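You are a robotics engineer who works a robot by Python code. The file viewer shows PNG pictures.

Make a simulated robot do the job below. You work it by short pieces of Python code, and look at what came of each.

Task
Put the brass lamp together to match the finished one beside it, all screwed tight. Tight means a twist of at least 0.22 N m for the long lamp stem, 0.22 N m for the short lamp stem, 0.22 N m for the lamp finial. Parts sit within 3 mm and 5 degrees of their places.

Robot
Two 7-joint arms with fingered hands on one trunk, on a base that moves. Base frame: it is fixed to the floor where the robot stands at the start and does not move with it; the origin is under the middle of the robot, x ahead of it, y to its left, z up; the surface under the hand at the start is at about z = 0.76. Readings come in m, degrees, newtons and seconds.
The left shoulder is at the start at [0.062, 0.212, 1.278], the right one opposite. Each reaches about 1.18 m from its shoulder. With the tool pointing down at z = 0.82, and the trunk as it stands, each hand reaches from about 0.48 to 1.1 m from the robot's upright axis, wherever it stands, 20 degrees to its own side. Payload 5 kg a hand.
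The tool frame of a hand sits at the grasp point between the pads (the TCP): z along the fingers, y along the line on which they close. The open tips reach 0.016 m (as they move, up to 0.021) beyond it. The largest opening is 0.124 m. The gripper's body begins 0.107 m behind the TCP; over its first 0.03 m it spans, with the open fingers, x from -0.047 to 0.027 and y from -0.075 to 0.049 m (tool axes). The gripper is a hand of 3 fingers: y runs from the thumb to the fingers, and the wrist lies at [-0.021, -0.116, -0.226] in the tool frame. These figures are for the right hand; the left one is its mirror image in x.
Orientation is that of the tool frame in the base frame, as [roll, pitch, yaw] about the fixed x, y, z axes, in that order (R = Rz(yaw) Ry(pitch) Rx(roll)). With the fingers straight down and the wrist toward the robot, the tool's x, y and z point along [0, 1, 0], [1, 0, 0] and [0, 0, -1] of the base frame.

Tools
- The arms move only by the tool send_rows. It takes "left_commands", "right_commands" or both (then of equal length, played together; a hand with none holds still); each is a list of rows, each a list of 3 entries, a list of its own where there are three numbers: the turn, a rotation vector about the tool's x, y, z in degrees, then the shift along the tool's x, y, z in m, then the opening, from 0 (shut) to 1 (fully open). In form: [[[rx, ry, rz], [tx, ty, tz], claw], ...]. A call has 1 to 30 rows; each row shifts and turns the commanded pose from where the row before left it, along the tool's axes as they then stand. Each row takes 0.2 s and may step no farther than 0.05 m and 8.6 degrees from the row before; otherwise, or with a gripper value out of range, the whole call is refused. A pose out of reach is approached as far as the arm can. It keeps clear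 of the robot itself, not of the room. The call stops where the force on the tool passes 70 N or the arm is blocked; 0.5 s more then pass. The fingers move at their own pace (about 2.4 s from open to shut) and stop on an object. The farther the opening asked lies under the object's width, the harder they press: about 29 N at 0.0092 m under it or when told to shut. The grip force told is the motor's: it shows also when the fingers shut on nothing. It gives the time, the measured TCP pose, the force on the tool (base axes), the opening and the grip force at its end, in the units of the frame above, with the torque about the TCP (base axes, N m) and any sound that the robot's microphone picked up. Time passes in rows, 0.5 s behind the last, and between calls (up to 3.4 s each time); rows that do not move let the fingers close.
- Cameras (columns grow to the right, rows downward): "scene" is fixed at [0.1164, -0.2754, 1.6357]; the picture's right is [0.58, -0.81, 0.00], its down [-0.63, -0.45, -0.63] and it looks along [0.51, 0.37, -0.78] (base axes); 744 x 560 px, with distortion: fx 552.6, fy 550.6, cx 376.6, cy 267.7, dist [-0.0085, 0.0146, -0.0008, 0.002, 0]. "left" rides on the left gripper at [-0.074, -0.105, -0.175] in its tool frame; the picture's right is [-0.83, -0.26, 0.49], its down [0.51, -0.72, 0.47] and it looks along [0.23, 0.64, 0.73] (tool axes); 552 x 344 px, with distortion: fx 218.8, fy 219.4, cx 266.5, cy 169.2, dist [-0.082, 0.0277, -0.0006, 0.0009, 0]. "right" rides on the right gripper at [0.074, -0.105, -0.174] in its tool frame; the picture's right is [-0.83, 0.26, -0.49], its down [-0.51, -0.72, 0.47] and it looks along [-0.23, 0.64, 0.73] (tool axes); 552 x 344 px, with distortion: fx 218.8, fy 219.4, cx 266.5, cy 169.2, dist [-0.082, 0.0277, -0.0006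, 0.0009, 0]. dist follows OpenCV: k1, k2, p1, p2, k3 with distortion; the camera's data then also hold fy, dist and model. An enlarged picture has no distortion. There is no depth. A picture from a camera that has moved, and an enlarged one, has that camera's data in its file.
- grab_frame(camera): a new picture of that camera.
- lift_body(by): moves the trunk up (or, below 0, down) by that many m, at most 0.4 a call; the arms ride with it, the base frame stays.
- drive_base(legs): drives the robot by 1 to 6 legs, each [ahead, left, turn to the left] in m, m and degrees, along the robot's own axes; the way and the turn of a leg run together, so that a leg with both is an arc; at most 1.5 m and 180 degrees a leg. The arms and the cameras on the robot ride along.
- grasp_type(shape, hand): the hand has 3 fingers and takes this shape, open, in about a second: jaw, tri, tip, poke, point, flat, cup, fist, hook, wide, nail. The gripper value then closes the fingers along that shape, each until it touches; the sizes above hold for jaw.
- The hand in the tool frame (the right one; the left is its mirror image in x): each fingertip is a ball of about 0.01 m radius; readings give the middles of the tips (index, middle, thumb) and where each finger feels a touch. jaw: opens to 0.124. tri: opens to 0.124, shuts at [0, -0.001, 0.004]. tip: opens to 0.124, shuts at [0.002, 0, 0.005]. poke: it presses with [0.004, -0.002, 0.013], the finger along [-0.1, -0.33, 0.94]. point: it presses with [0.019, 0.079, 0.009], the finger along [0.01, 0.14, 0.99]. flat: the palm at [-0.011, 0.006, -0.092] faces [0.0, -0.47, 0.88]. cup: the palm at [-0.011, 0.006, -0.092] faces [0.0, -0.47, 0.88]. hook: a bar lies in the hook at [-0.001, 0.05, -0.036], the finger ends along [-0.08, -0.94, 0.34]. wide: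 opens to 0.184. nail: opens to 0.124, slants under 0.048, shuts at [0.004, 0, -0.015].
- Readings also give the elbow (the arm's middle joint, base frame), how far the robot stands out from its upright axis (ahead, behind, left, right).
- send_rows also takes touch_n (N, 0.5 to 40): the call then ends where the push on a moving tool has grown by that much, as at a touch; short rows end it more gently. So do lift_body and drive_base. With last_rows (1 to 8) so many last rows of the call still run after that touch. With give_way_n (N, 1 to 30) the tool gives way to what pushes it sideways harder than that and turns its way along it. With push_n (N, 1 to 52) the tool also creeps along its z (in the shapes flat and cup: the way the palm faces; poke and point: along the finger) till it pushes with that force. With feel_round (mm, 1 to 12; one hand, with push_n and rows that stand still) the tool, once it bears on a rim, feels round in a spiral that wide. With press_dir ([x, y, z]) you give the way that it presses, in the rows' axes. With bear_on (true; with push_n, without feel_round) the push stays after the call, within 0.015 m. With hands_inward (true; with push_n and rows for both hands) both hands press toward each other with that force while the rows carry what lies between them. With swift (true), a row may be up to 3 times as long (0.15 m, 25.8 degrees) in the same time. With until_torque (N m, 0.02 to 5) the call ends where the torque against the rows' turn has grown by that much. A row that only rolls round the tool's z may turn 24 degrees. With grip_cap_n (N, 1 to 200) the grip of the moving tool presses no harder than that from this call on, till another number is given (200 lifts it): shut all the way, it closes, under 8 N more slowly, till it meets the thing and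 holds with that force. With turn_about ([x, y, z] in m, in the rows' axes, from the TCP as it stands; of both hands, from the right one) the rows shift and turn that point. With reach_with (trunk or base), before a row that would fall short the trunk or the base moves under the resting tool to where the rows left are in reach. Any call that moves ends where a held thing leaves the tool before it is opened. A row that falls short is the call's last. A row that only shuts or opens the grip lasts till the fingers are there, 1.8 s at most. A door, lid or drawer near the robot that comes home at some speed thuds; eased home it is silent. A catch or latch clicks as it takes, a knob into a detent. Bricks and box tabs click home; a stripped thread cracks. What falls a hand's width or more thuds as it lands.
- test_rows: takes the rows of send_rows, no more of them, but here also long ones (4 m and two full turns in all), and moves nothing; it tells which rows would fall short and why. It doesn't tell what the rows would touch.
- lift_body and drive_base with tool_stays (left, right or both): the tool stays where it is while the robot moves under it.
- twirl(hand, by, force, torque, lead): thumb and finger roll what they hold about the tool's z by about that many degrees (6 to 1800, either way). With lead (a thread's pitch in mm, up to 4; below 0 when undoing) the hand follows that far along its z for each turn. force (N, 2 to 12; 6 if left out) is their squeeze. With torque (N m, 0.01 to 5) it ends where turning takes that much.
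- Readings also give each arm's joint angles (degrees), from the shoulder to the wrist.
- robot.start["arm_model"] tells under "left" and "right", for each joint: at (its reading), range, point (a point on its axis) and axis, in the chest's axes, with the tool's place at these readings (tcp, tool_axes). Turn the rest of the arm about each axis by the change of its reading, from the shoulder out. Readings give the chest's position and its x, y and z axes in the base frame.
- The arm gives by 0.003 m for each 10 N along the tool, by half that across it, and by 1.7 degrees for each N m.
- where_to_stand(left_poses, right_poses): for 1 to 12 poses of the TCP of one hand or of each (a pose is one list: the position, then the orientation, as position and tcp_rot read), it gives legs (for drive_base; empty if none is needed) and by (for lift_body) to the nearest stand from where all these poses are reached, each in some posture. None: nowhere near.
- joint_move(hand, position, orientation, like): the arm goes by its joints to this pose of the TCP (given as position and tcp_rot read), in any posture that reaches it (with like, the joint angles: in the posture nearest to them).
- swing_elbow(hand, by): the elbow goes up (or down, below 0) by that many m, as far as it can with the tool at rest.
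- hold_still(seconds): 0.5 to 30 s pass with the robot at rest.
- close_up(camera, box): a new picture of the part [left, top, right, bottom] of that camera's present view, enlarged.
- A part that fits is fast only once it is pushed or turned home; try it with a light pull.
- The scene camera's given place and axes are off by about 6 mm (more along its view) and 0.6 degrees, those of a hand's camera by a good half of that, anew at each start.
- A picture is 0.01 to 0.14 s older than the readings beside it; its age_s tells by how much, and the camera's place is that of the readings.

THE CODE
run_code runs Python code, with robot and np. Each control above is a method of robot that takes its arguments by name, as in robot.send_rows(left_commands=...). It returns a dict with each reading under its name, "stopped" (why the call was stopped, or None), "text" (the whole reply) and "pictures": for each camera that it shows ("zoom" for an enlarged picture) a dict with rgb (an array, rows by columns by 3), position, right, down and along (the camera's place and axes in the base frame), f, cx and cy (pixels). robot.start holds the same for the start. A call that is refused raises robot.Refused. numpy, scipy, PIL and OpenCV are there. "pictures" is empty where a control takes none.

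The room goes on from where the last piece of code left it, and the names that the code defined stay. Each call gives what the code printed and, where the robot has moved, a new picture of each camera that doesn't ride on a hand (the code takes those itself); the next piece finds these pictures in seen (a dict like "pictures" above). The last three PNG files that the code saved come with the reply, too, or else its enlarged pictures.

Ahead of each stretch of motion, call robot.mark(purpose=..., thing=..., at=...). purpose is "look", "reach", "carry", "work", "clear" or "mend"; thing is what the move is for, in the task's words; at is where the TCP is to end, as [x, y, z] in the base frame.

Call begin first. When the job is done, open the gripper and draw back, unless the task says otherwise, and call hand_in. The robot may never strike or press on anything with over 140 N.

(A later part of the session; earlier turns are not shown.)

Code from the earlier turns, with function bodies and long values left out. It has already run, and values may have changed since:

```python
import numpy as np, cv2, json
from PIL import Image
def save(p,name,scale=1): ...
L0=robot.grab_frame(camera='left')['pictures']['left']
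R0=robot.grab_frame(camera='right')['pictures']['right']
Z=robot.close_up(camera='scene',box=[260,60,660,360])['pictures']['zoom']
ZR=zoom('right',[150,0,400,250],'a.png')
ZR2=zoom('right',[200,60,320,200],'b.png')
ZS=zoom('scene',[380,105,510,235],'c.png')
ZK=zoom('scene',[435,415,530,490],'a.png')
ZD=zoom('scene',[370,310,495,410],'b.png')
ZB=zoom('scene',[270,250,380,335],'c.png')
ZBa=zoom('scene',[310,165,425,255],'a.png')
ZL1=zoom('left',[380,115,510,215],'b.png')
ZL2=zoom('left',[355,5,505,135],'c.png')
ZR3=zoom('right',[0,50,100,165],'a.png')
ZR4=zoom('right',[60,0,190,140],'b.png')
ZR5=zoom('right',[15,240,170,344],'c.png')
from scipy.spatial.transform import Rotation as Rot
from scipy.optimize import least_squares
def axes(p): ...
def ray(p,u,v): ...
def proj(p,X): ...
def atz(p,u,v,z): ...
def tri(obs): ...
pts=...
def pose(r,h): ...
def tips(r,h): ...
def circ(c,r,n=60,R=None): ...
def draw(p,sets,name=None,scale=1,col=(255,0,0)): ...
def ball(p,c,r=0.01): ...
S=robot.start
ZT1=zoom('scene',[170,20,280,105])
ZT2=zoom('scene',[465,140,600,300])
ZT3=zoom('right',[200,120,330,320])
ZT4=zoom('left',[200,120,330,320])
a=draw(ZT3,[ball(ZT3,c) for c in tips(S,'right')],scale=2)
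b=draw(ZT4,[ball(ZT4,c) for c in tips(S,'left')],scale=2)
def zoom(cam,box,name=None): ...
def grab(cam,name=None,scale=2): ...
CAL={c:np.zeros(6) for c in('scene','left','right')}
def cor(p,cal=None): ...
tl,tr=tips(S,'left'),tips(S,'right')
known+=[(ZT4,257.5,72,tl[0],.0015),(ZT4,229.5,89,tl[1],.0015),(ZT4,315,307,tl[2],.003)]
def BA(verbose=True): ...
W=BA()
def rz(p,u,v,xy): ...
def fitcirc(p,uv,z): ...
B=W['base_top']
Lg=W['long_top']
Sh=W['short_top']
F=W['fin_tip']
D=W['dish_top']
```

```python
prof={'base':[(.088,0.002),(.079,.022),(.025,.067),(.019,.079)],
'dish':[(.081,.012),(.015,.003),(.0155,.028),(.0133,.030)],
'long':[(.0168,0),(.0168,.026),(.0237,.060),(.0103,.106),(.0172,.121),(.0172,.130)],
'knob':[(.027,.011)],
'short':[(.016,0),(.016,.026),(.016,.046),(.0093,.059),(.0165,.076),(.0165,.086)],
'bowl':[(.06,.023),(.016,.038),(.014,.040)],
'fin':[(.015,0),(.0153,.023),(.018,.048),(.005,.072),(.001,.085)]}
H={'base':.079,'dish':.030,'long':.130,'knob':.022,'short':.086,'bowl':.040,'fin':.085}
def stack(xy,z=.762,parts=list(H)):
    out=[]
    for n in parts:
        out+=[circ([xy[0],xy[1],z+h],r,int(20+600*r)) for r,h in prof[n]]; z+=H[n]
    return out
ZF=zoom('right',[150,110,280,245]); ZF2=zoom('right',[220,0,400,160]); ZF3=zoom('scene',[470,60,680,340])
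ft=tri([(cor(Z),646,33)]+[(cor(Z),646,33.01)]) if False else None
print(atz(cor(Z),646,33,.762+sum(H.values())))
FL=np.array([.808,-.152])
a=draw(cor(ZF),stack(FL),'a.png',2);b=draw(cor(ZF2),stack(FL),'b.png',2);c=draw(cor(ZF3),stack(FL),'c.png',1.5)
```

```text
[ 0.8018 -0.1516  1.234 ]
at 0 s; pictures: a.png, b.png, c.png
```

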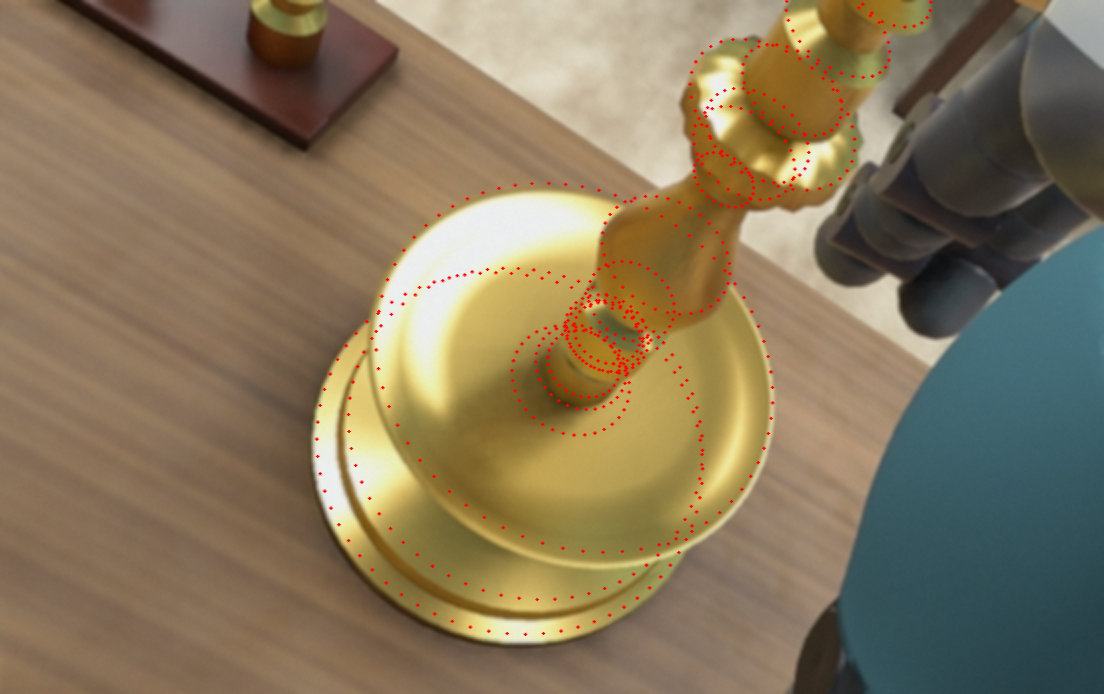

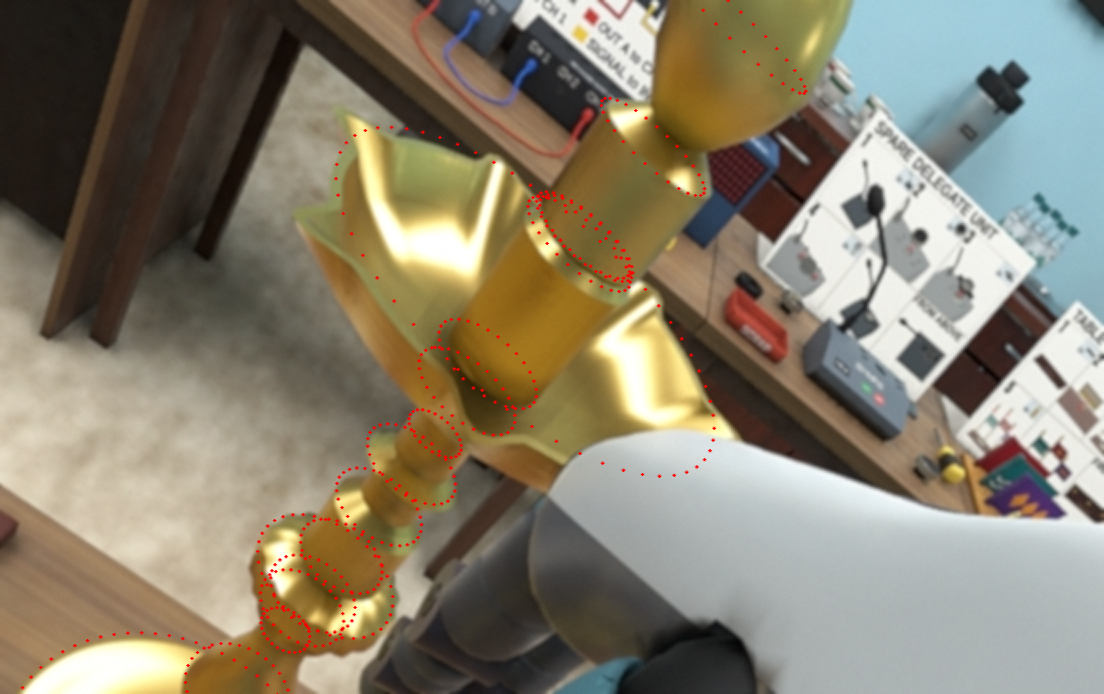

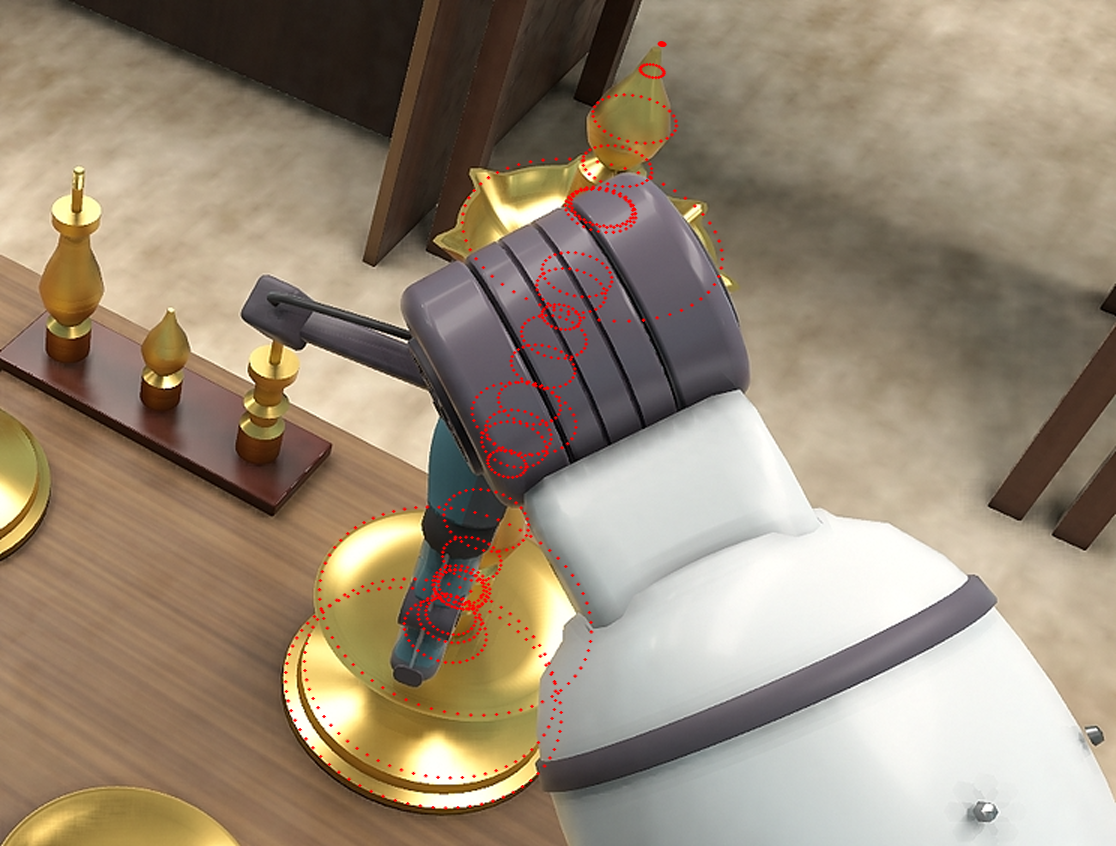

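```python
LAST=dict(S)
def RD(yaw): return Rot.from_euler('xyz',[180,0,yaw],degrees=True).as_matrix()
def rows_from(p0,R0_,poses):
    rows=[];p,R=np.array(p0),R0_
    for q,Q,o in poses:
        rv=Rot.from_matrix(R.T@Q).as_rotvec(degrees=True); t=R.T@(np.array(q)-p)
        rows.append([[float(a) for a in rv],[float(a) for a in t],float(o)]); p,R=np.array(q),Q
    return rows
def test(h,poses,**k):
    p,R=pose(LAST,h); r=robot.test_rows(**{h+'_commands':rows_from(p,R,poses)},**k); return r
for h,nm,ps in [('right','dish',[([.559,-.08,.9],RD(100),1),([.559,-.08,.776],RD(100),1),([.6,0,.92],RD(110),1),([.77,.218,.92],RD(130),1),([.77,.218,.855],RD(130),1)]),
 ('right','knob',[([.461,-.234,.9],RD(90),1),([.461,-.234,.776],RD(90),1),([.6,0,1.05],RD(110),1),([.77,.218,1.06],RD(130),1),([.77,.218,1.01],RD(130),1)]),
 ('right','bowl',[([.556,.157,.9],RD(130),1),([.556,.157,.785],RD(130),1),([.6,.17,1.15],RD(130),1),([.77,.218,1.2],RD(130),1),([.77,.218,1.13],RD(130),1)]),
 ('left','long',[([.938,.208,1.0],RD(70),1),([.938,.208,.894],RD(70),1),([.938,.208,1.05],RD(70),1),([.77,.218,1.05],RD(70),1),([.77,.218,.99],RD(70),1)]),
 ('left','fin',[([.934,.123,1.0],RD(70),1),([.934,.123,.82],RD(70),1),([.934,.123,1.25],RD(70),1),([.77,.218,1.25],RD(70),1),([.77,.218,1.19],RD(70),1)]),
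 ('left','fin90',[([.934,.123,1.0],RD(90),1),([.934,.123,.82],RD(90),1),([.934,.123,1.25],RD(90),1),([.77,.218,1.25],RD(90),1),([.77,.218,1.19],RD(90),1)]),
 ]:
    r=test(h,ps); print(h,nm,r['text']); print()
print(r.keys())
```

```text
right dish every row is in reach
right fingertips at the last pose, as now bent (base frame): [[0.819, 0.272, 0.851], [0.835, 0.253, 0.85], [0.715, 0.173, 0.853]]

right knob right hand would fall short: row 1, 2 (row 1: joint 4 at its end (1 is at the shoulder); short by 0.066 m and 0.0 degrees; another posture of the arm reaches the last pose; with reach_with the robot looks for a place from which the rows are in reach)
right fingertips at the last pose, as now bent (base frame): [[0.818, 0.272, 1.006], [0.835, 0.253, 1.005], [0.715, 0.173, 1.008]]

right bowl every row is in reach
right fingertips at the last pose, as now bent (base frame): [[0.818, 0.272, 1.126], [0.835, 0.253, 1.125], [0.715, 0.173, 1.128]]

left long every row is in reach
left fingertips at the last pose, as now bent (base frame): [[0.833, 0.186, 0.985], [0.841, 0.209, 0.984], [0.702, 0.243, 0.987]]

left fin every row is in reach
left fingertips at the last pose, as now bent (base frame): [[0.833, 0.186, 1.185], [0.841, 0.209, 1.184], [0.701, 0.243, 1.187]]

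left fin90 every row is in reach
left fingertips at the last pose, as now bent (base frame): [[0.84, 0.209, 1.185], [0.84, 0.234, 1.184], [0.697, 0.218, 1.187]]

dict_keys(['stopped', 'text', 'every row is in reach', 'left fingertips at the last pose, as now bent (base frame)', 'pictures'])
at 0 s; pictures: scene
```

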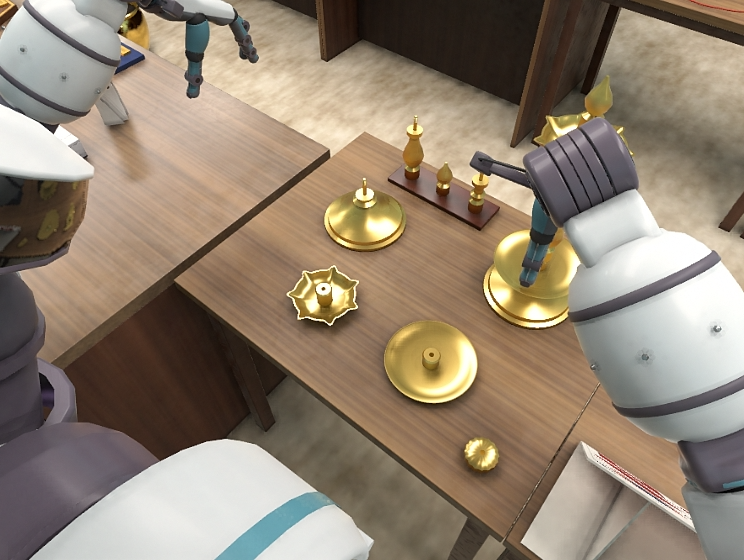

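```python
for yaw in(110,125,140,155):
    r=test('right',[([.6,-.1,.95],RD(yaw),1),([.461,-.234,.85],RD(yaw),1),([.461,-.234,.776],RD(yaw),1),([.461,-.234,.85],RD(yaw),1),([.6,0,1.05],RD(yaw),1),([.77,.218,1.06],RD(yaw),1),([.77,.218,1.01],RD(yaw),1)])
    print(yaw,r['text'].split('\n')[0])
AM=S['arm_model']
def FK(h,q,r=None):
    r=r or LAST; m=AM[h]; T=np.eye(4); P=[]
    for i in range(7):
        p=np.array(m['point'][i]);a=np.array(m['axis'][i]);a=a/np.linalg.norm(a)
        P.append(T[:3,:3]@p+T[:3,3])
        Rj=Rot.from_rotvec(a*np.radians(q[i]-m['at'][i])).as_matrix(); Tj=np.eye(4);Tj[:3,:3]=Rj;Tj[:3,3]=p-Rj@p; T=T@Tj
    tcp=T[:3,:3]@np.array(m['tcp'])+T[:3,3]; R=T[:3,:3]@np.array(m['tool_axes']).T
    C=np.array(r['chest axes']).T; c=np.array(r['chest position'])
    return C@tcp+c, C@R, np.array(P)@C.T+c
for h in('left','right'):
    p,R,P=FK(h,S[h+'_joint angles']); print(p,R,P,sep='\n')
def IK(h,p,R,q0,r=None):
    rg=np.array(AM[h]['range']); q0=np.array(q0,float)
    def f(q):
        a,b,_=FK(h,q,r); return np.r_[(a-p)*1000,Rot.from_matrix(b.T@R).as_rotvec(degrees=True)*3,(q-q0)*.02]
    o=least_squares(f,np.clip(q0,rg[:,0]+.1,rg[:,1]-.1),bounds=(rg[:,0],rg[:,1])); return o.x,np.linalg.norm(o.fun[:6])
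for h,p,yaw in[('right',[.559,-.08,.776],110),('right',[.77,.218,.86],130),('right',[.77,.218,1.14],130),('left',[.934,.123,.82],75),('left',[.929,.039,.85],75),('left',[.77,.218,1.2],75),('left',[.77,.218,1.0],75)]:
    q,e=IK(h,np.array(p),RD(yaw),S[h+'_joint angles']); P=FK(h,q)[2]; print(h,p,q.round(0),round(e,1),'elbow',P[3],'wrist',P[5])
```

```text
110 every row is in reach
125 every row is in reach
140 every row is in reach
155 right hand would fall short: row 1, 2, 3, 4, 5, 6, 7 (row 1: joint 3, 7 at its end (1 is at the shoulder); short by 0.003 m and 2.0 degrees; another posture of the arm reaches the last pose; with reach_with the robot looks for a place from which the rows are in reach)
[0.6924 0.4812 1.0657]
[[-0.0013  1.      0.0019]
 [ 1.      0.0012  0.0005]
 [ 0.0004  0.0019 -1.    ]]
[[0.0621 0.1283 1.2779]
 [0.0621 0.2121 1.2779]
 [0.1031 0.3237 1.1974]
 [0.2304 0.5844 1.0265]
 [0.3548 0.5761 1.102 ]
 [0.5762 0.5023 1.2911]
 [0.6093 0.5023 1.2472]]
[ 0.669  -0.1837  1.0528]
[[ 0.0009  1.      0.001 ]
 [ 1.     -0.0009  0.    ]
 [-0.      0.001  -1.    ]]
[[ 0.0621 -0.1276  1.2779]
 [ 0.0621 -0.2113  1.2779]
 [ 0.1383 -0.3164  1.2168]
 [ 0.3466 -0.5451  1.0835]
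 [ 0.4351 -0.4445  1.1409]
 [ 0.5531 -0.205   1.2782]
 [ 0.5862 -0.205   1.2343]]
right [0.559, -0.08, 0.776] [  53.   46.  -60.  125. -159.   71. -131.] 0.0 elbow [ 0.2527 -0.5316  0.9759] wrist [ 0.4576 -0.1396  1.0015]
right [0.77, 0.218, 0.86] [  78.    8.  -64.   82. -142.   68. -157.] 0.0 elbow [ 0.4621 -0.2429  1.0149] wrist [0.6951 0.1272 1.0855]
right [0.77, 0.218, 1.14] [  96.    5.  -54.   86. -130.   88. -156.] 0.0 elbow [ 0.5248 -0.2213  1.1515] wrist [0.6951 0.1272 1.3655]
left [0.934, 0.123, 0.82] [ 68.  14. -28.  69.  26. -68.   6.] 0.0 elbow [0.4132 0.3083 0.9654] wrist [0.8277 0.1736 1.0455]
left [0.929, 0.039, 0.85] [ 70.   9. -31.  70.  22. -71.  12.] 0.0 elbow [0.4293 0.2662 0.9738] wrist [0.8227 0.0896 1.0755]
left [0.77, 0.218, 1.2] [  82.   29.  -20.  104.   45. -109.   17.] 0.0 elbow [0.4389 0.4355 1.0822] wrist [0.6637 0.2686 1.4255]
left [0.77, 0.218, 1.0] [ 62.  31. -21. 107.  38. -92.  15.] 0.0 elbow [0.3473 0.4473 0.9721] wrist [0.6637 0.2686 1.2255]
at 0 s; pictures: scene
```

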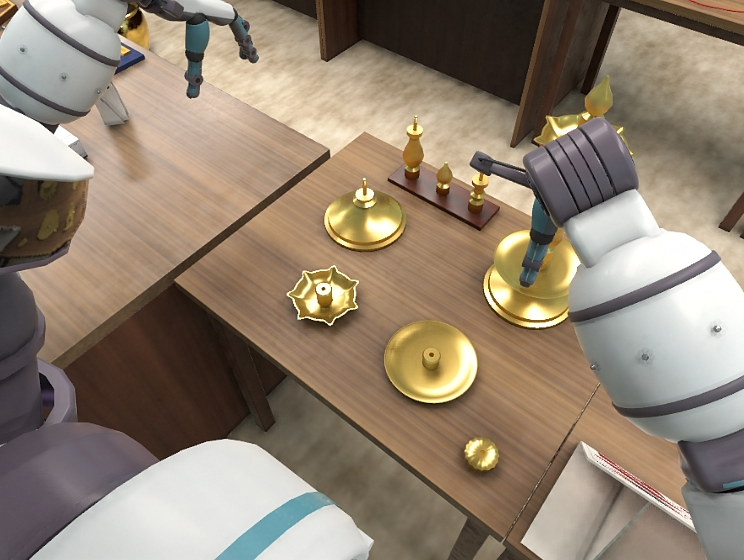

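```python
from scipy.interpolate import PchipInterpolator, CubicSpline
from scipy.spatial.transform import Slerp
OPEN={'left':1.0,'right':1.0}
def path(h,way,vmax=.04,wmax=6.5,n=None,start=None,omax=.09):
    """way: list of (pos,R,open). Smooth eased path as list of poses"""
    p0,R0_=start or pose(LAST,h)
    P=np.array([p0]+[w[0] for w in way],float); Rs=Rot.from_matrix([R0_]+[w[1] for w in way]); O=np.array([OPEN[h]]+[w[2] for w in way])
    seg=np.maximum(np.linalg.norm(np.diff(P,axis=0),axis=1)/vmax,np.degrees((Rs[:-1].inv()*Rs[1:]).magnitude())/wmax); seg=np.maximum(seg,.3)
    s=np.r_[0,np.cumsum(seg)]; fp=PchipInterpolator(s,P); sl=Slerp(s,Rs)
    if len(P)>2:
        # constant-speed reparam
        ss=np.linspace(0,s[-1],400); d=np.maximum(np.linalg.norm(np.diff(fp(ss),axis=0),axis=1)/vmax,np.degrees((sl(ss[:-1]).inv()*sl(ss[1:])).magnitude())/wmax)+1e-9
        L=np.r_[0,np.cumsum(d)]
    else: ss=s;L=s
    N=n or max(2,int(np.ceil(L[-1]+2)))
    k=np.arange(N); w=np.minimum(np.minimum((k+1)/3,(N-k)/3),1); u=np.cumsum(w)/w.sum()*L[-1]
    t=np.clip(np.interp(u,L,ss),0,s[-1])
    return [(fp(a),sl(a).as_matrix(),float(np.clip(np.interp(a,s,O),0,1))) for a in t]
def show(r,hs=('left','right')):
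    print('t',r.get('time_s'),'stopped',r['stopped'])
    for h in hs:
        print(h,r[h+'_position'],r[h+'_tcp_rot'],'F',r[h+'_contact_force'],'T',r[h+'_wrist_torque'],'gap',r[h+'_finger_gap'],'grip',r[h+'_gripper_force'],'\n   tips',r[h+'_fingertips'],'q',r[h+'_joint angles'])
    base=set(S.keys())
    for k in r:
        if k not in base: print('  ',k,r[k])
def upd(r):
    for k,v in r.items():
        if k not in('pictures',): LAST[k]=v
    return r
def send(left=None,right=None,quiet=False,**k):
    a={}
    for h,ps in(('left',left),('right',right)):
        if ps is not None:
            a[h+'_commands']=rows_from(*pose(LAST,h),ps)
    r=upd(robot.send_rows(**a,**k))
    for h,ps in(('left',left),('right',right)):
        if ps is not None: OPEN[h]=ps[-1][2]
    if not quiet: show(r,[h for h,ps in(('left',left),('right',right)) if ps is not None])
    return r
Rd=RD(115)
hubT=np.array([-.004,.001,0])
pre=np.array([D[0],D[1],.845])-Rd@hubT
ps=path('right',[([.615,-.165,1.02],RD(94),.9),([.565,-.095,.92],RD(110),.6),(pre,Rd,.5)])
for a in ps: print(a[0],Rot.from_matrix(a[1]).as_euler('xyz',degrees=True).round(1),round(a[2],2))
robot.mark(purpose='reach',thing='lamp drip dish',at=[float(pre[0]),float(pre[1]),.788])
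r=send(right=ps); print(pre); print(r['text'])
R1=grab('right','a.png')
```

```text
[ 0.6563 -0.1818  1.0479] [180.    0.   90.7] 0.98
[ 0.6341 -0.1746  1.0356] [180.    0.   92.3] 0.94
[ 0.6075 -0.1589  1.0112] [180.    0.   95.7] 0.87
[ 0.5891 -0.1369  0.9839] [180.    0.  100.5] 0.78
[ 0.5751 -0.114   0.9547] [180.   0. 105.] 0.69
[ 0.5653 -0.0955  0.9213] [180.    0.  109.8] 0.6
[ 0.559  -0.0841  0.8839] [180.    0.  112.5] 0.55
[ 0.5566 -0.0789  0.8581] [180.    0.  114.2] 0.52
[ 0.5561 -0.0771  0.845 ] [180.   0. 115.] 0.5
t 2.9 stopped stopped in row 9 (right hand): the arm was blocked (forearm on something outside); the commanded pose is now the measured one
right [0.5636, -0.0863, 0.9175] [179.4, 0.6, 111.4] F [0.2, 0.2, -0.2] T [-0.01, 0.01, 0.01] gap 0.058 grip 3.0 
   tips [[0.008, 0.0377, 0.0053], [-0.0154, 0.0391, 0.0046], [-0.0001, -0.0393, 0.0026]] q [63.0, 47.0, -53.7, 134.3, -146.1, 83.3, -132.6]
   right joints allow a turn about the tool's z of [40.0, -40.0]
   the right forearm leant on something, up to 74 N 
   hardest press of base, trunk or arm so far 71 N
   stops so far 1
   stopped in row 9 (right hand) the arm was blocked (forearm on something outside); the commanded pose is now the measured one
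[ 0.5561 -0.0771  0.845 ]
time_s: 2.9
left_position: [0.691, 0.4806, 1.0652]
left_tcp_rot: [-179.9, 0.0, 90.0]
left_contact_force: [-0.4, -0.8, 0.0]
left_wrist_torque: [0.01, 0.01, 0.0]
left_finger_gap: 0.1234
left_gripper_force: 0.1
left_shape: jaw
left_fingertips: [[-0.0095, 0.0714, 0.0049], [0.0161, 0.0714, 0.0051], [-0.0002, -0.0718, 0.0015]]
left_joint angles: [50.9, 51.0, 1.3, 109.6, 50.4, -93.6, 14.4]
left_elbow: [0.2323, 0.5863, 1.027]
right_position: [0.5636, -0.0863, 0.9175]
right_tcp_rot: [179.4, 0.6, 111.4]
right_contact_force: [0.2, 0.2, -0.2]
right_wrist_torque: [-0.01, 0.01, 0.01]
right_finger_gap: 0.058
right_gripper_force: 3.0
right_shape: jaw
right_fingertips: [[0.008, 0.0377, 0.0053], [-0.0154, 0.0391, 0.0046], [-0.0001, -0.0393, 0.0026]]
right_joint angles: [63.0, 47.0, -53.7, 134.3, -146.1, 83.3, -132.6]
right_elbow: [0.2971, -0.5429, 1.0217]
right joints allow a turn about the tool's z of: [40.0, -40.0]
the right forearm leant on something, up to 74 N
trunk travel left (down, up): [-0.468, 0.095]
robot x, y, heading: [-0.0022, 0.0007, -0.1]
stands out: [0.787, 0.26, 0.675, 0.633]
chest position: [0.0432, -0.0001, 1.2837]
chest axes: [[0.9155, 0.0, -0.4022], [-0.0001, 1.0, -0.0002], [0.4022, 0.0002, 0.9155]]
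hardest press of base, trunk or arm so far: 71 N
stops so far: 1
stopped in row 9 (right hand): the arm was blocked (forearm on something outside); the commanded pose is now the measured one
at 3 s; hardest press of base, trunk or arm so far: 71 N; pictures: scene, a.png
```

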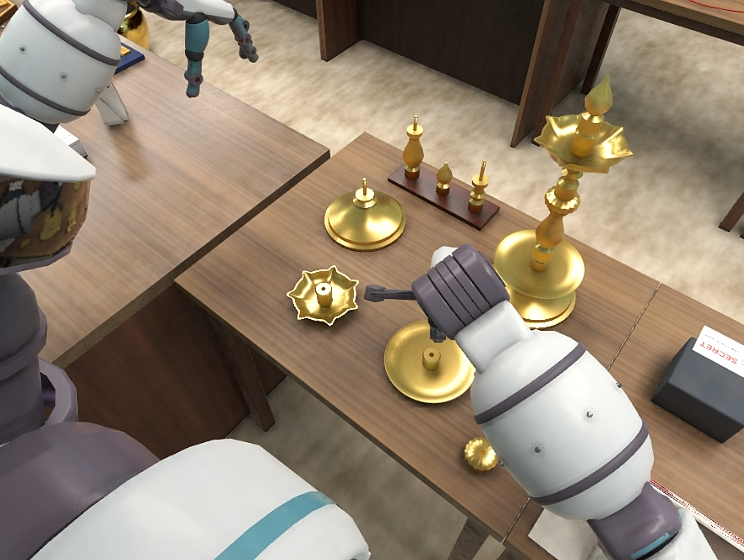

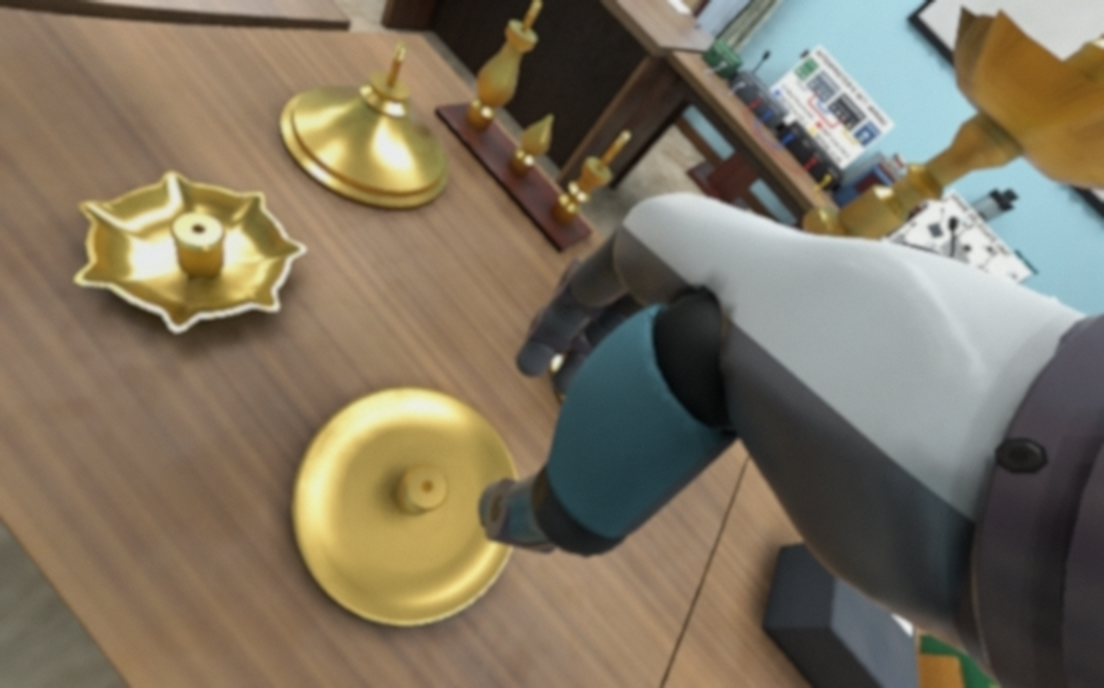

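```python
S0=S['pictures']['scene']; S1=grab('scene')
a=cv2.resize(np.asarray(S0['rgb'])[380:560,480:744],None,fx=4,fy=4,interpolation=cv2.INTER_CUBIC)
b=cv2.resize(np.asarray(S1['rgb'])[380:560,480:744],None,fx=4,fy=4,interpolation=cv2.INTER_CUBIC)
Image.fromarray(a).save('a.png');Image.fromarray(b).save('b.png')
ZO=zoom('scene',[500,400,744,560],'c.png')
p,R,P=FK('right',LAST['right_joint angles']);print(P); print(proj(cor(S1),P))
for uv in[(583,442),(521,541),(690,525),(700,510)]:
    print(uv,[atz(cor(S0),*uv,z) for z in(.76,.85,.95,1.0)])
```

```text
[[ 0.0615 -0.1281  1.2757]
 [ 0.0615 -0.2118  1.2757]
 [ 0.1235 -0.3168  1.2   ]
 [ 0.2979 -0.5419  1.0203]
 [ 0.3714 -0.4192  1.0485]
 [ 0.4595 -0.1477  1.1417]
 [ 0.491  -0.1359  1.0982]]
[[103.379  607.6704]
 [208.1155 719.9772]
 [436.6179 739.4615]
 [748.927  714.531 ]
 [646.1851 539.667 ]
 [460.952  293.9531]
 [461.2835 292.9419]]
(583, 442) [array([ 0.5804, -0.3574,  0.76  ]), array([ 0.5329, -0.3492,  0.85  ]), array([ 0.4802, -0.34  ,  0.95  ]), array([ 0.4538, -0.3354,  1.    ])]
(521, 541) [array([ 0.3882, -0.3419,  0.76  ]), array([ 0.3605, -0.3352,  0.85  ]), array([ 0.3297, -0.3279,  0.95  ]), array([ 0.3142, -0.3242,  1.    ])]
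(690, 525) [array([ 0.5529, -0.5345,  0.76  ]), array([ 0.5082, -0.5081,  0.85  ]), array([ 0.4587, -0.4788,  0.95  ]), array([ 0.4339, -0.4641,  1.    ])]
(700, 510) [array([ 0.583 , -0.5405,  0.76  ]), array([ 0.5353, -0.5134,  0.85  ]), array([ 0.4822, -0.4834,  0.95  ]), array([ 0.4557, -0.4684,  1.    ])]
at 3 s; hardest press of base, trunk or arm so far: 71 N; pictures: a.png, b.png, c.png
```

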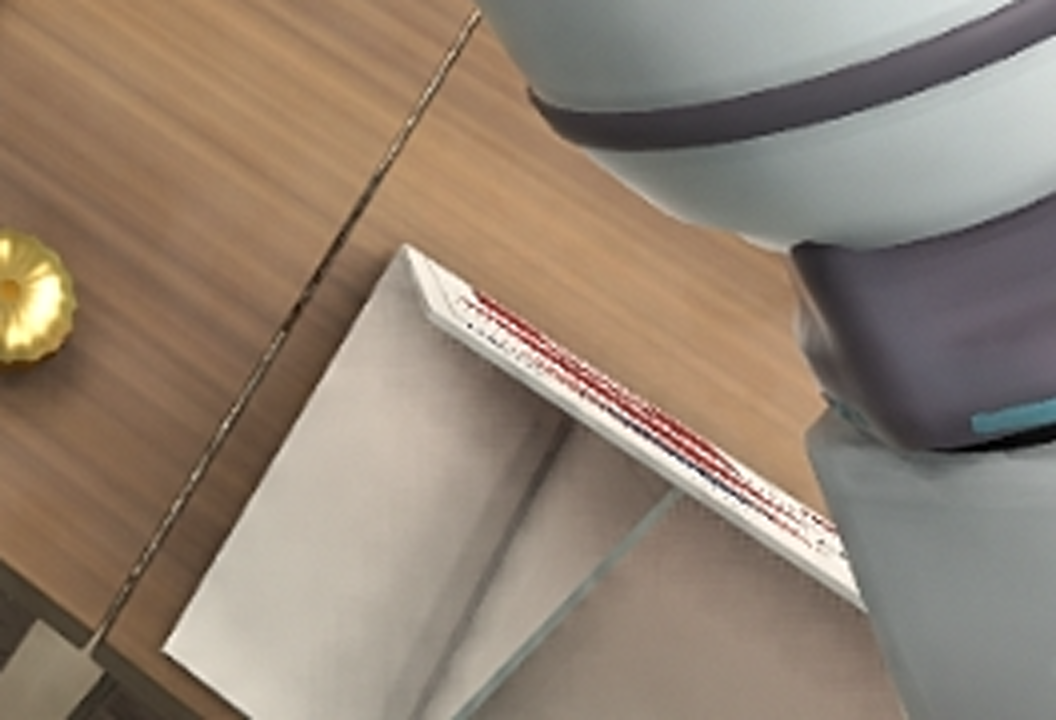

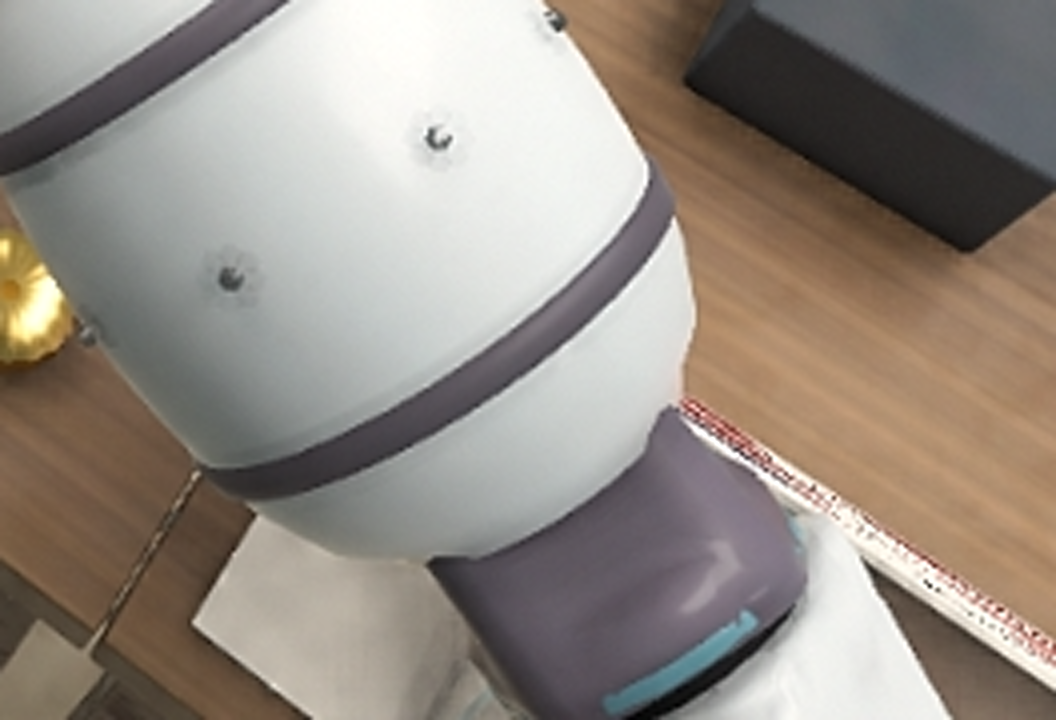

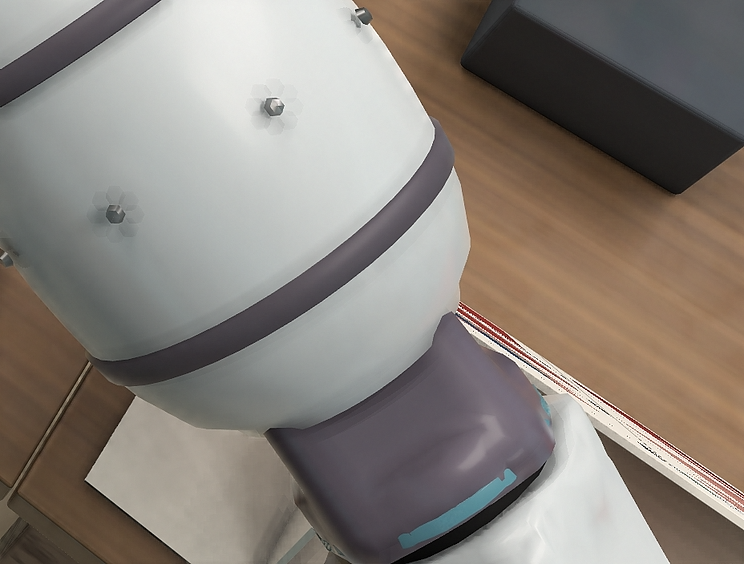

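```python
c0=cor(S0); c1=cor(S1)
A=atz(c0,480+163/4,380+650/4,.763); Bc=atz(c0,480+405/4,380+245/4,.763)
n=np.cross(Bc-A,[0,0,1]);n/=np.linalg.norm(n)
o,d=ray(c0,480+430/4,380+317/4); Tc=o+d*((A-o)@n)/(d@n)
print('A',A,'B',Bc,'top corner',Tc,'A now',atz(c1,480+192/4,380+622/4,.763))
for z in(.9,.95,1.0,1.03): print(z,atz(c0,480+430/4,380+317/4,z),atz(c0,480+862/4,380+607/4,z),'now',atz(c1,480+1050/4,380+685/4,z),atz(c1,480+690/4,380+432/4,z))
def IKe(h,p,R,q0,ez,r=None):
    rg=np.array(AM[h]['range']); q0=np.array(q0,float)
    def f(q):
        a,b,P=FK(h,q,r); return np.r_[(a-p)*1000,Rot.from_matrix(b.T@R).as_rotvec(degrees=True)*3,(P[3][2]-ez)*300,(q-q0)*.002]
    o=least_squares(f,np.clip(q0,rg[:,0]+.1,rg[:,1]-.1),bounds=(rg[:,0],rg[:,1])); return o.x,np.linalg.norm(o.fun[:7])
def segd(a,b,c,d):
    s=np.linspace(0,1,40)[:,None]; return np.linalg.norm((a+(b-a)*s)[:,None]-(c+(d-c)*s)[None],axis=2).min()
def signd(P,z=1.0):
    c=atz(c0,480+430/4,380+317/4,z)+[.012,-.008,0]; d=c+np.array([-.02,-.35,0])
    return round(segd(P[3],P[5],c,d),3)
q=LAST['right_joint angles']
print('now',[signd(FK('right',q)[2],z) for z in(.95,1.0)])
for nm,p,yaw in[('now',LAST['right_position'],111),('dish',[.556,-.077,.788],115),('dish90',[.556,-.077,.788],90),('knob',[.461,-.234,.78],115),('knob90',[.461,-.234,.78],90),('bowl',[.556,.157,.79],125),('lamp',[.77,.218,.87],120)]:
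    for ez in(.86,.9,.95,1.0,1.1,1.2,1.3):
        qq,e=IKe('right',np.array(p),RD(yaw),q,ez); P=FK('right',qq)[2]
        print(nm,ez,round(e,1),qq.round(0),P[3].round(2),[signd(P,z) for z in(.95,1.0)])
```

```text
A [ 0.3853 -0.3423  0.763 ] B [ 0.5783 -0.3544  0.763 ] top corner [ 0.4243 -0.3447  1.0263] A now [ 0.3999 -0.3467  0.763 ]
0.9 [ 0.4877 -0.3587  0.9   ] [ 0.4795 -0.5011  0.9   ] now [ 0.4901 -0.5529  0.9   ] [ 0.5009 -0.4413  0.9   ]
0.95 [ 0.4626 -0.3532  0.95  ] [ 0.4549 -0.4859  0.95  ] now [ 0.4648 -0.5342  0.95  ] [ 0.4749 -0.4301  0.95  ]
1.0 [ 0.4375 -0.3476  1.    ] [ 0.4304 -0.4708  1.    ] now [ 0.4396 -0.5155  1.    ] [ 0.4489 -0.419   1.    ]
1.03 [ 0.4225 -0.3443  1.03  ] [ 0.4157 -0.4616  1.03  ] now [ 0.4244 -0.5043  1.03  ] [ 0.4333 -0.4123  1.03  ]
now [np.float64(0.162), np.float64(0.108)]
now 0.86 0.0 [  41.   23.  -24.  134. -157.   99. -160.] [ 0.22 -0.39  0.86] [np.float64(0.169), np.float64(0.138)]
now 0.9 0.0 [  46.   32.  -31.  134. -152.   95. -151.] [ 0.24 -0.45  0.9 ] [np.float64(0.152), np.float64(0.114)]
now 0.95 0.0 [  52.   39.  -40.  134. -148.   90. -142.] [ 0.27 -0.5   0.95] [np.float64(0.148), np.float64(0.101)]
now 1.0 0.0 [  60.   45.  -49.  134. -146.   85. -135.] [ 0.29 -0.53  1.  ] [np.float64(0.156), np.float64(0.103)]
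now 1.1 0.0 [  78.   52.  -71.  134. -143.   76. -122.] [ 0.33 -0.57  1.1 ] [np.float64(0.188), np.float64(0.132)]
now 1.2 0.0 [ 100.   54.  -95.  134. -142.   68. -111.] [ 0.36 -0.58  1.2 ] [np.float64(0.226), np.float64(0.172)]
now 1.3 0.0 [ 121.   50. -119.  134. -142.   59.  -98.] [ 0.39 -0.56  1.3 ] [np.float64(0.259), np.float64(0.208)]
dish 0.86 0.0 [  33.   29.  -31.  126. -160.   79. -160.] [ 0.16 -0.43  0.86] [np.float64(0.167), np.float64(0.151)]
dish 0.9 0.0 [  39.   37.  -40.  126. -158.   76. -151.] [ 0.19 -0.48  0.9 ] [np.float64(0.148), np.float64(0.127)]
dish 0.95 0.0 [  48.   43.  -52.  126. -156.   72. -142.] [ 0.23 -0.52  0.95] [np.float64(0.13), np.float64(0.101)]
dish 1.0 0.0 [  58.   48.  -64.  126. -155.   68. -133.] [ 0.27 -0.54  1.  ] [np.float64(0.121), np.float64(0.081)]
dish 1.1 0.0 [  81.   51.  -91.  126. -155.   61. -116.] [ 0.34 -0.56  1.1 ] [np.float64(0.126), np.float64(0.073)]
dish 1.2 0.0 [ 104.   47. -117.  126. -158.   55.  -99.] [ 0.4  -0.54  1.2 ] [np.float64(0.154), np.float64(0.103)]
dish 1.3 0.0 [ 121.   37. -139.  126. -163.   49.  -78.] [ 0.46 -0.48  1.3 ] [np.float64(0.189), np.float64(0.147)]
dish90 0.86 21.8 [  43.   35.  -45.  126. -164.   89. -127.] [ 0.22 -0.46  0.9 ] [np.float64(0.151), np.float64(0.131)]
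dish90 0.9 15.5 [  48.   38.  -52.  126. -164.   88. -120.] [ 0.24 -0.48  0.93] [np.float64(0.142), np.float64(0.118)]
dish90 0.95 8.5 [  56.   42.  -62.  127. -164.   87. -112.] [ 0.28 -0.51  0.96] [np.float64(0.131), np.float64(0.101)]
dish90 1.0 2.3 [  64.   44.  -73.  127. -164.   85. -104.] [ 0.31 -0.52  1.  ] [np.float64(0.125), np.float64(0.085)]
dish90 1.1 0.0 [  85.   46.  -97.  127. -160.   80.  -88.] [ 0.38 -0.53  1.1 ] [np.float64(0.133), np.float64(0.078)]
dish90 1.2 0.0 [ 105.   41. -119.  127. -157.   74.  -73.] [ 0.44 -0.5   1.2 ] [np.float64(0.172), np.float64(0.121)]
dish90 1.3 0.0 [ 121.   30. -138.  127. -155.   67.  -56.] [ 0.49 -0.43  1.3 ] [np.float64(0.22), np.float64(0.178)]
knob 0.86 13.3 [   7.   37.   -6.  136. -150.   72. -172.] [-0.01 -0.5   0.9 ] [np.float64(0.14), np.float64(0.105)]
knob 0.9 3.4 [   7.   39.   -6.  136. -148.   70. -172.] [-0.01 -0.51  0.91] [np.float64(0.137), np.float64(0.101)]
knob 0.95 0.0 [   8.   48.  -11.  135. -148.   65. -165.] [ 0.01 -0.56  0.95] [np.float64(0.136), np.float64(0.1)]
knob 1.0 0.0 [  12.   56.  -19.  135. -149.   60. -155.] [ 0.04 -0.6   1.  ] [np.float64(0.136), np.float64(0.1)]
knob 1.1 0.0 [  33.   71.  -46.  135. -155.   51. -136.] [ 0.11 -0.66  1.1 ] [np.float64(0.136), np.float64(0.1)]
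knob 1.2 0.1 [  89.   75. -109.  135. -164.   45. -114.] [ 0.2  -0.66  1.2 ] [np.float64(0.136), np.float64(0.099)]
knob 1.3 14.2 [ 122.   67. -144.  135. -164.   41. -101.] [ 0.27 -0.64  1.28] [np.float64(0.127), np.float64(0.086)]
knob90 0.86 10.6 [   6.   30.   -5.  138. -164.   79. -155.] [-0.03 -0.45  0.87] [np.float64(0.163), np.float64(0.129)]
knob90 0.9 8.8 [   8.   39.  -11.  138. -164.   77. -145.] [-0.   -0.51  0.9 ] [np.float64(0.165), np.float64(0.131)]
knob90 0.95 7.7 [  13.   49.  -20.  138. -164.   75. -134.] [ 0.03 -0.56  0.95] [np.float64(0.166), np.float64(0.133)]
knob90 1.0 7.4 [  20.   57.  -30.  138. -164.   73. -124.] [ 0.07 -0.6   1.  ] [np.float64(0.167), np.float64(0.133)]
knob90 1.1 8.5 [  48.   69.  -63.  138. -164.   69. -105.] [ 0.16 -0.65  1.1 ] [np.float64(0.165), np.float64(0.128)]
knob90 1.2 11.6 [  95.   68. -115.  138. -164.   66.  -88.] [ 0.25 -0.64  1.19] [np.float64(0.163), np.float64(0.12)]
knob90 1.3 16.6 [ 122.   56. -146.  138. -164.   63.  -69.] [ 0.35 -0.6   1.29] [np.float64(0.165), np.float64(0.117)]
bowl 0.86 3.7 [  51.   15.  -57.  113. -164.   81. -151.] [ 0.3  -0.31  0.87] [np.float64(0.197), np.float64(0.198)]
bowl 0.9 0.0 [  58.   18.  -65.  114. -162.   79. -142.] [ 0.33 -0.33  0.9 ] [np.float64(0.149), np.float64(0.149)]
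bowl 0.95 0.0 [  67.   22.  -75.  114. -158.   76. -133.] [ 0.38 -0.36  0.95] [np.float64(0.091), np.float64(0.081)]
bowl 1.0 0.0 [  76.   23.  -84.  114. -155.   72. -124.] [ 0.42 -0.37  1.  ] [np.float64(0.072), np.float64(0.026)]
bowl 1.1 0.0 [  92.   22. -101.  114. -152.   65. -109.] [ 0.48 -0.36  1.1 ] [np.float64(0.147), np.float64(0.102)]
bowl 1.2 0.0 [ 106.   18. -117.  114. -150.   58.  -94.] [ 0.52 -0.33  1.2 ] [np.float64(0.244), np.float64(0.204)]
bowl 1.3 0.0 [ 119.    9. -131.  114. -151.   50.  -76.] [ 0.54 -0.26  1.3 ] [np.float64(0.334), np.float64(0.298)]
lamp 0.86 20.9 [  63.   -4.  -40.   84. -164.   79. -166.] [ 0.38 -0.15  0.92] [np.float64(0.229), np.float64(0.226)]
lamp 0.9 9.9 [  64.   -4.  -41.   84. -164.   79. -164.] [ 0.39 -0.16  0.93] [np.float64(0.223), np.float64(0.22)]
lamp 0.95 0.0 [  68.   -1.  -47.   83. -160.   79. -159.] [ 0.41 -0.18  0.95] [np.float64(0.192), np.float64(0.187)]
lamp 1.0 0.0 [  77.    6.  -61.   83. -151.   74. -148.] [ 0.45 -0.23  1.  ] [np.float64(0.145), np.float64(0.129)]
lamp 1.1 0.0 [  91.   11.  -82.   83. -138.   64. -133.] [ 0.5  -0.26  1.1 ] [np.float64(0.181), np.float64(0.146)]
lamp 1.2 0.0 [ 105.   10. -101.   83. -129.   53. -121.] [ 0.53 -0.26  1.2 ] [np.float64(0.275), np.float64(0.236)]
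lamp 1.3 0.0 [ 119.    5. -120.   83. -121.   41. -109.] [ 0.54 -0.23  1.3 ] [np.float64(0.38), np.float64(0.339)]
at 3 s; hardest press of base, trunk or arm so far: 71 N; pictures: none, as the robot has not moved
```

```python
def track(h,poses,q0=None):
    q=np.array(q0 if q0 is not None else LAST[h+'_joint angles'],float); out=[]
    for p,R,_ in poses:
        q,e=IK(h,np.array(p),R,q); out.append((q.copy(),e,FK(h,q)[2]))
    return out
o=track('right',ps[:6],S['right_joint angles']); print('model',o[-1][0].round(1),o[-1][2][3],'real',LAST['right_joint angles'],LAST['right_elbow'])
park=path('right',[([.585,-.11,1.03],RD(108),.5),([.61,-.22,1.14],RD(100),.5),([.62,-.35,1.18],RD(95),.5)])
for (q,e,P),a in zip(track('right',park),park): print(a[0].round(3),q.round(0),round(e,1),P[3].round(3),signd(P,1.026))
print(test('right',park)['text'])
for nm,tg,yaw in[('dish',[.559,-.08,.788],55),('knob',[.461,-.234,.78],35),('lamp',[.77,.218,.87],70)]:
    pl=path('left',[([tg[0]+.02,tg[1]+.15,1.0],RD(yaw+5),.5),(tg,RD(yaw),.5)])
    q,e,P=track('left',pl)[-1]; print(nm,q.round(0),round(e,1),P[3],P[5]); print(test('left',pl)['text'].split('\n')[0])
for uv in[(110,122),(128,118),(60,160),(85,140),(175,281),(50,360),(330,150)]: print(uv,atz(c0,*uv,.763))
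ZO=zoom('scene',[0,0,260,200],'a.png')
```

```text
model [  62.5   47.3  -52.   134.1 -144.8   84.1 -132.2] [ 0.2948 -0.5445  1.0206] real [63.0, 47.0, -53.7, 134.3, -146.1, 83.3, -132.6] [0.2971, -0.5429, 1.0217]
[ 0.566 -0.087  0.93 ] [  64.   47.  -53.  134. -145.   85. -132.] 0.0 [ 0.305 -0.54   1.024] 0.082
[ 0.57  -0.089  0.954] [  66.   46.  -52.  135. -142.   87. -132.] 0.0 [ 0.316 -0.538  1.033] 0.087
[ 0.577 -0.097  0.991] [  70.   46.  -49.  135. -138.   90. -132.] 0.0 [ 0.329 -0.539  1.049] 0.091
[ 0.584 -0.109  1.026] [  73.   47.  -47.  135. -133.   93. -131.] 0.0 [ 0.34  -0.542  1.066] 0.094
[ 0.591 -0.126  1.059] [  75.   47.  -44.  134. -130.   95. -131.] 0.0 [ 0.345 -0.547  1.084] 0.098
[ 0.598 -0.149  1.087] [  77.   49.  -42.  133. -126.   97. -131.] 0.0 [ 0.343 -0.559  1.101] 0.111
[ 0.603 -0.177  1.112] [  79.   52.  -39.  132. -123.   97. -132.] 0.0 [ 0.335 -0.573  1.117] 0.127
[ 0.608 -0.208  1.133] [  79.   54.  -36.  131. -120.   97. -133.] 0.0 [ 0.322 -0.588  1.132] 0.146
[ 0.612 -0.242  1.15 ] [  79.   57.  -34.  130. -117.   97. -135.] 0.0 [ 0.305 -0.604  1.146] 0.168
[ 0.616 -0.277  1.164] [  79.   61.  -31.  128. -115.   96. -137.] 0.0 [ 0.284 -0.621  1.159] 0.191
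[ 0.618 -0.313  1.174] [  78.   64.  -29.  126. -113.   94. -140.] 0.0 [ 0.26  -0.636  1.171] 0.216
[ 0.62  -0.338  1.179] [  77.   67.  -28.  125. -111.   92. -141.] 0.0 [ 0.242 -0.646  1.18 ] 0.233
[ 0.62 -0.35  1.18] [  76.   68.  -27.  124. -111.   91. -142.] 0.0 [ 0.233 -0.65   1.184] 0.241
every row is in reach
right fingertips at the last pose, as now bent (base frame): [[0.657, -0.339, 1.177], [0.66, -0.362, 1.177], [0.581, -0.354, 1.179]]
dish [ 46.  21. -49. 119.  18. -80.  23.] 0.0 [0.2535 0.3546 0.8599] [0.4764 0.0039 1.0135]
every row is in reach
knob [ 50.  11. -65. 115.  19. -79.  19.] 0.0 [0.2882 0.2717 0.8571] [ 0.4121 -0.1269  1.0055]
left hand would fall short: row 17, 18, 19, 20, 21, 22, 23, 24, 25 (row 17: the arm would meet the other arm; short by 0.034 m and 3.0 degrees; another posture of the arm reaches the last pose; with reach_with the robot looks for a place from which the rows are in reach)
lamp [ 53.  31. -22. 102.  37. -79.   7.] 0.0 [0.2946 0.447  0.9286] [0.6685 0.2777 1.0955]
every row is in reach
(110, 122) [0.6694 0.9518 0.763 ]
(128, 118) [0.707  0.9277 0.763 ]
(60, 160) [0.5061 0.9288 0.763 ]
(85, 140) [0.5875 0.9432 0.763 ]
(175, 281) [0.4189 0.4279 0.763 ]
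(50, 360) [0.168  0.4751 0.763 ]
(330, 150) [0.9093 0.4253 0.763 ]
at 3 s; hardest press of base, trunk or arm so far: 71 N; pictures: scene, a.png
```

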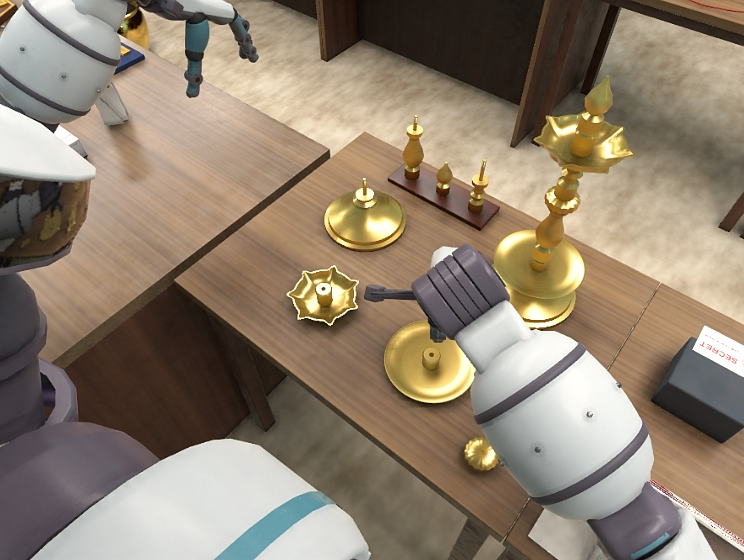

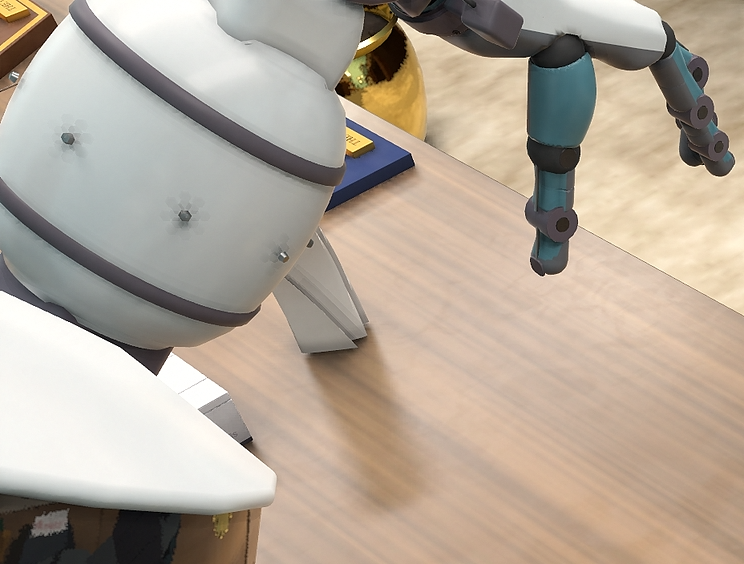

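```python
ZRa=zoom('right',[35,80,155,170],'a.png'); ZRb=zoom('right',[135,10,230,108],'b.png'); ZRc=zoom('right',[215,0,325,128],'c.png')
ZRd=zoom('right',[140,188,265,318]); ZSr=zoom('scene',[380,105,510,235]); ZSf=zoom('scene',[480,65,660,335])
print('left table corner',tri([(cor(S0),330,150),(cor(L0),318,172)]))
```

```text
left table corner (array([0.9096, 0.4272, 0.7602]), [1.8, 1.8])
at 3 s; hardest press of base, trunk or arm so far: 71 N; pictures: a.png, b.png, c.png
```

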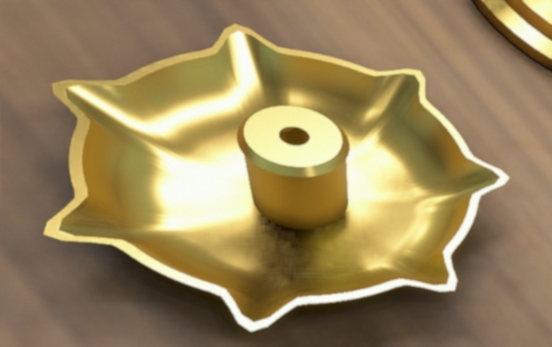

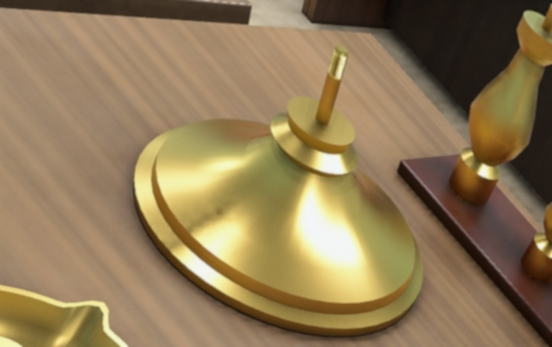

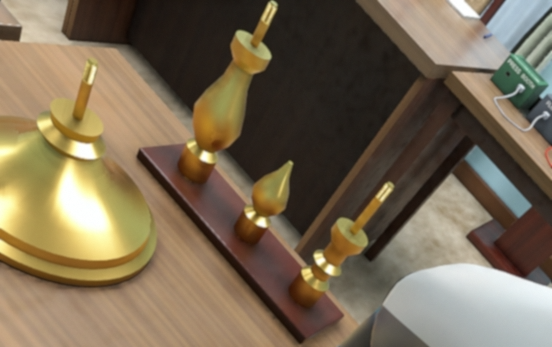

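```python
save(ZRd,'a.png',2);save(ZSr,'b.png');save(ZSf,'c.png',1.5)
```

```text
at 3 s; hardest press of base, trunk or arm so far: 71 N; pictures: a.png, b.png, c.png
```

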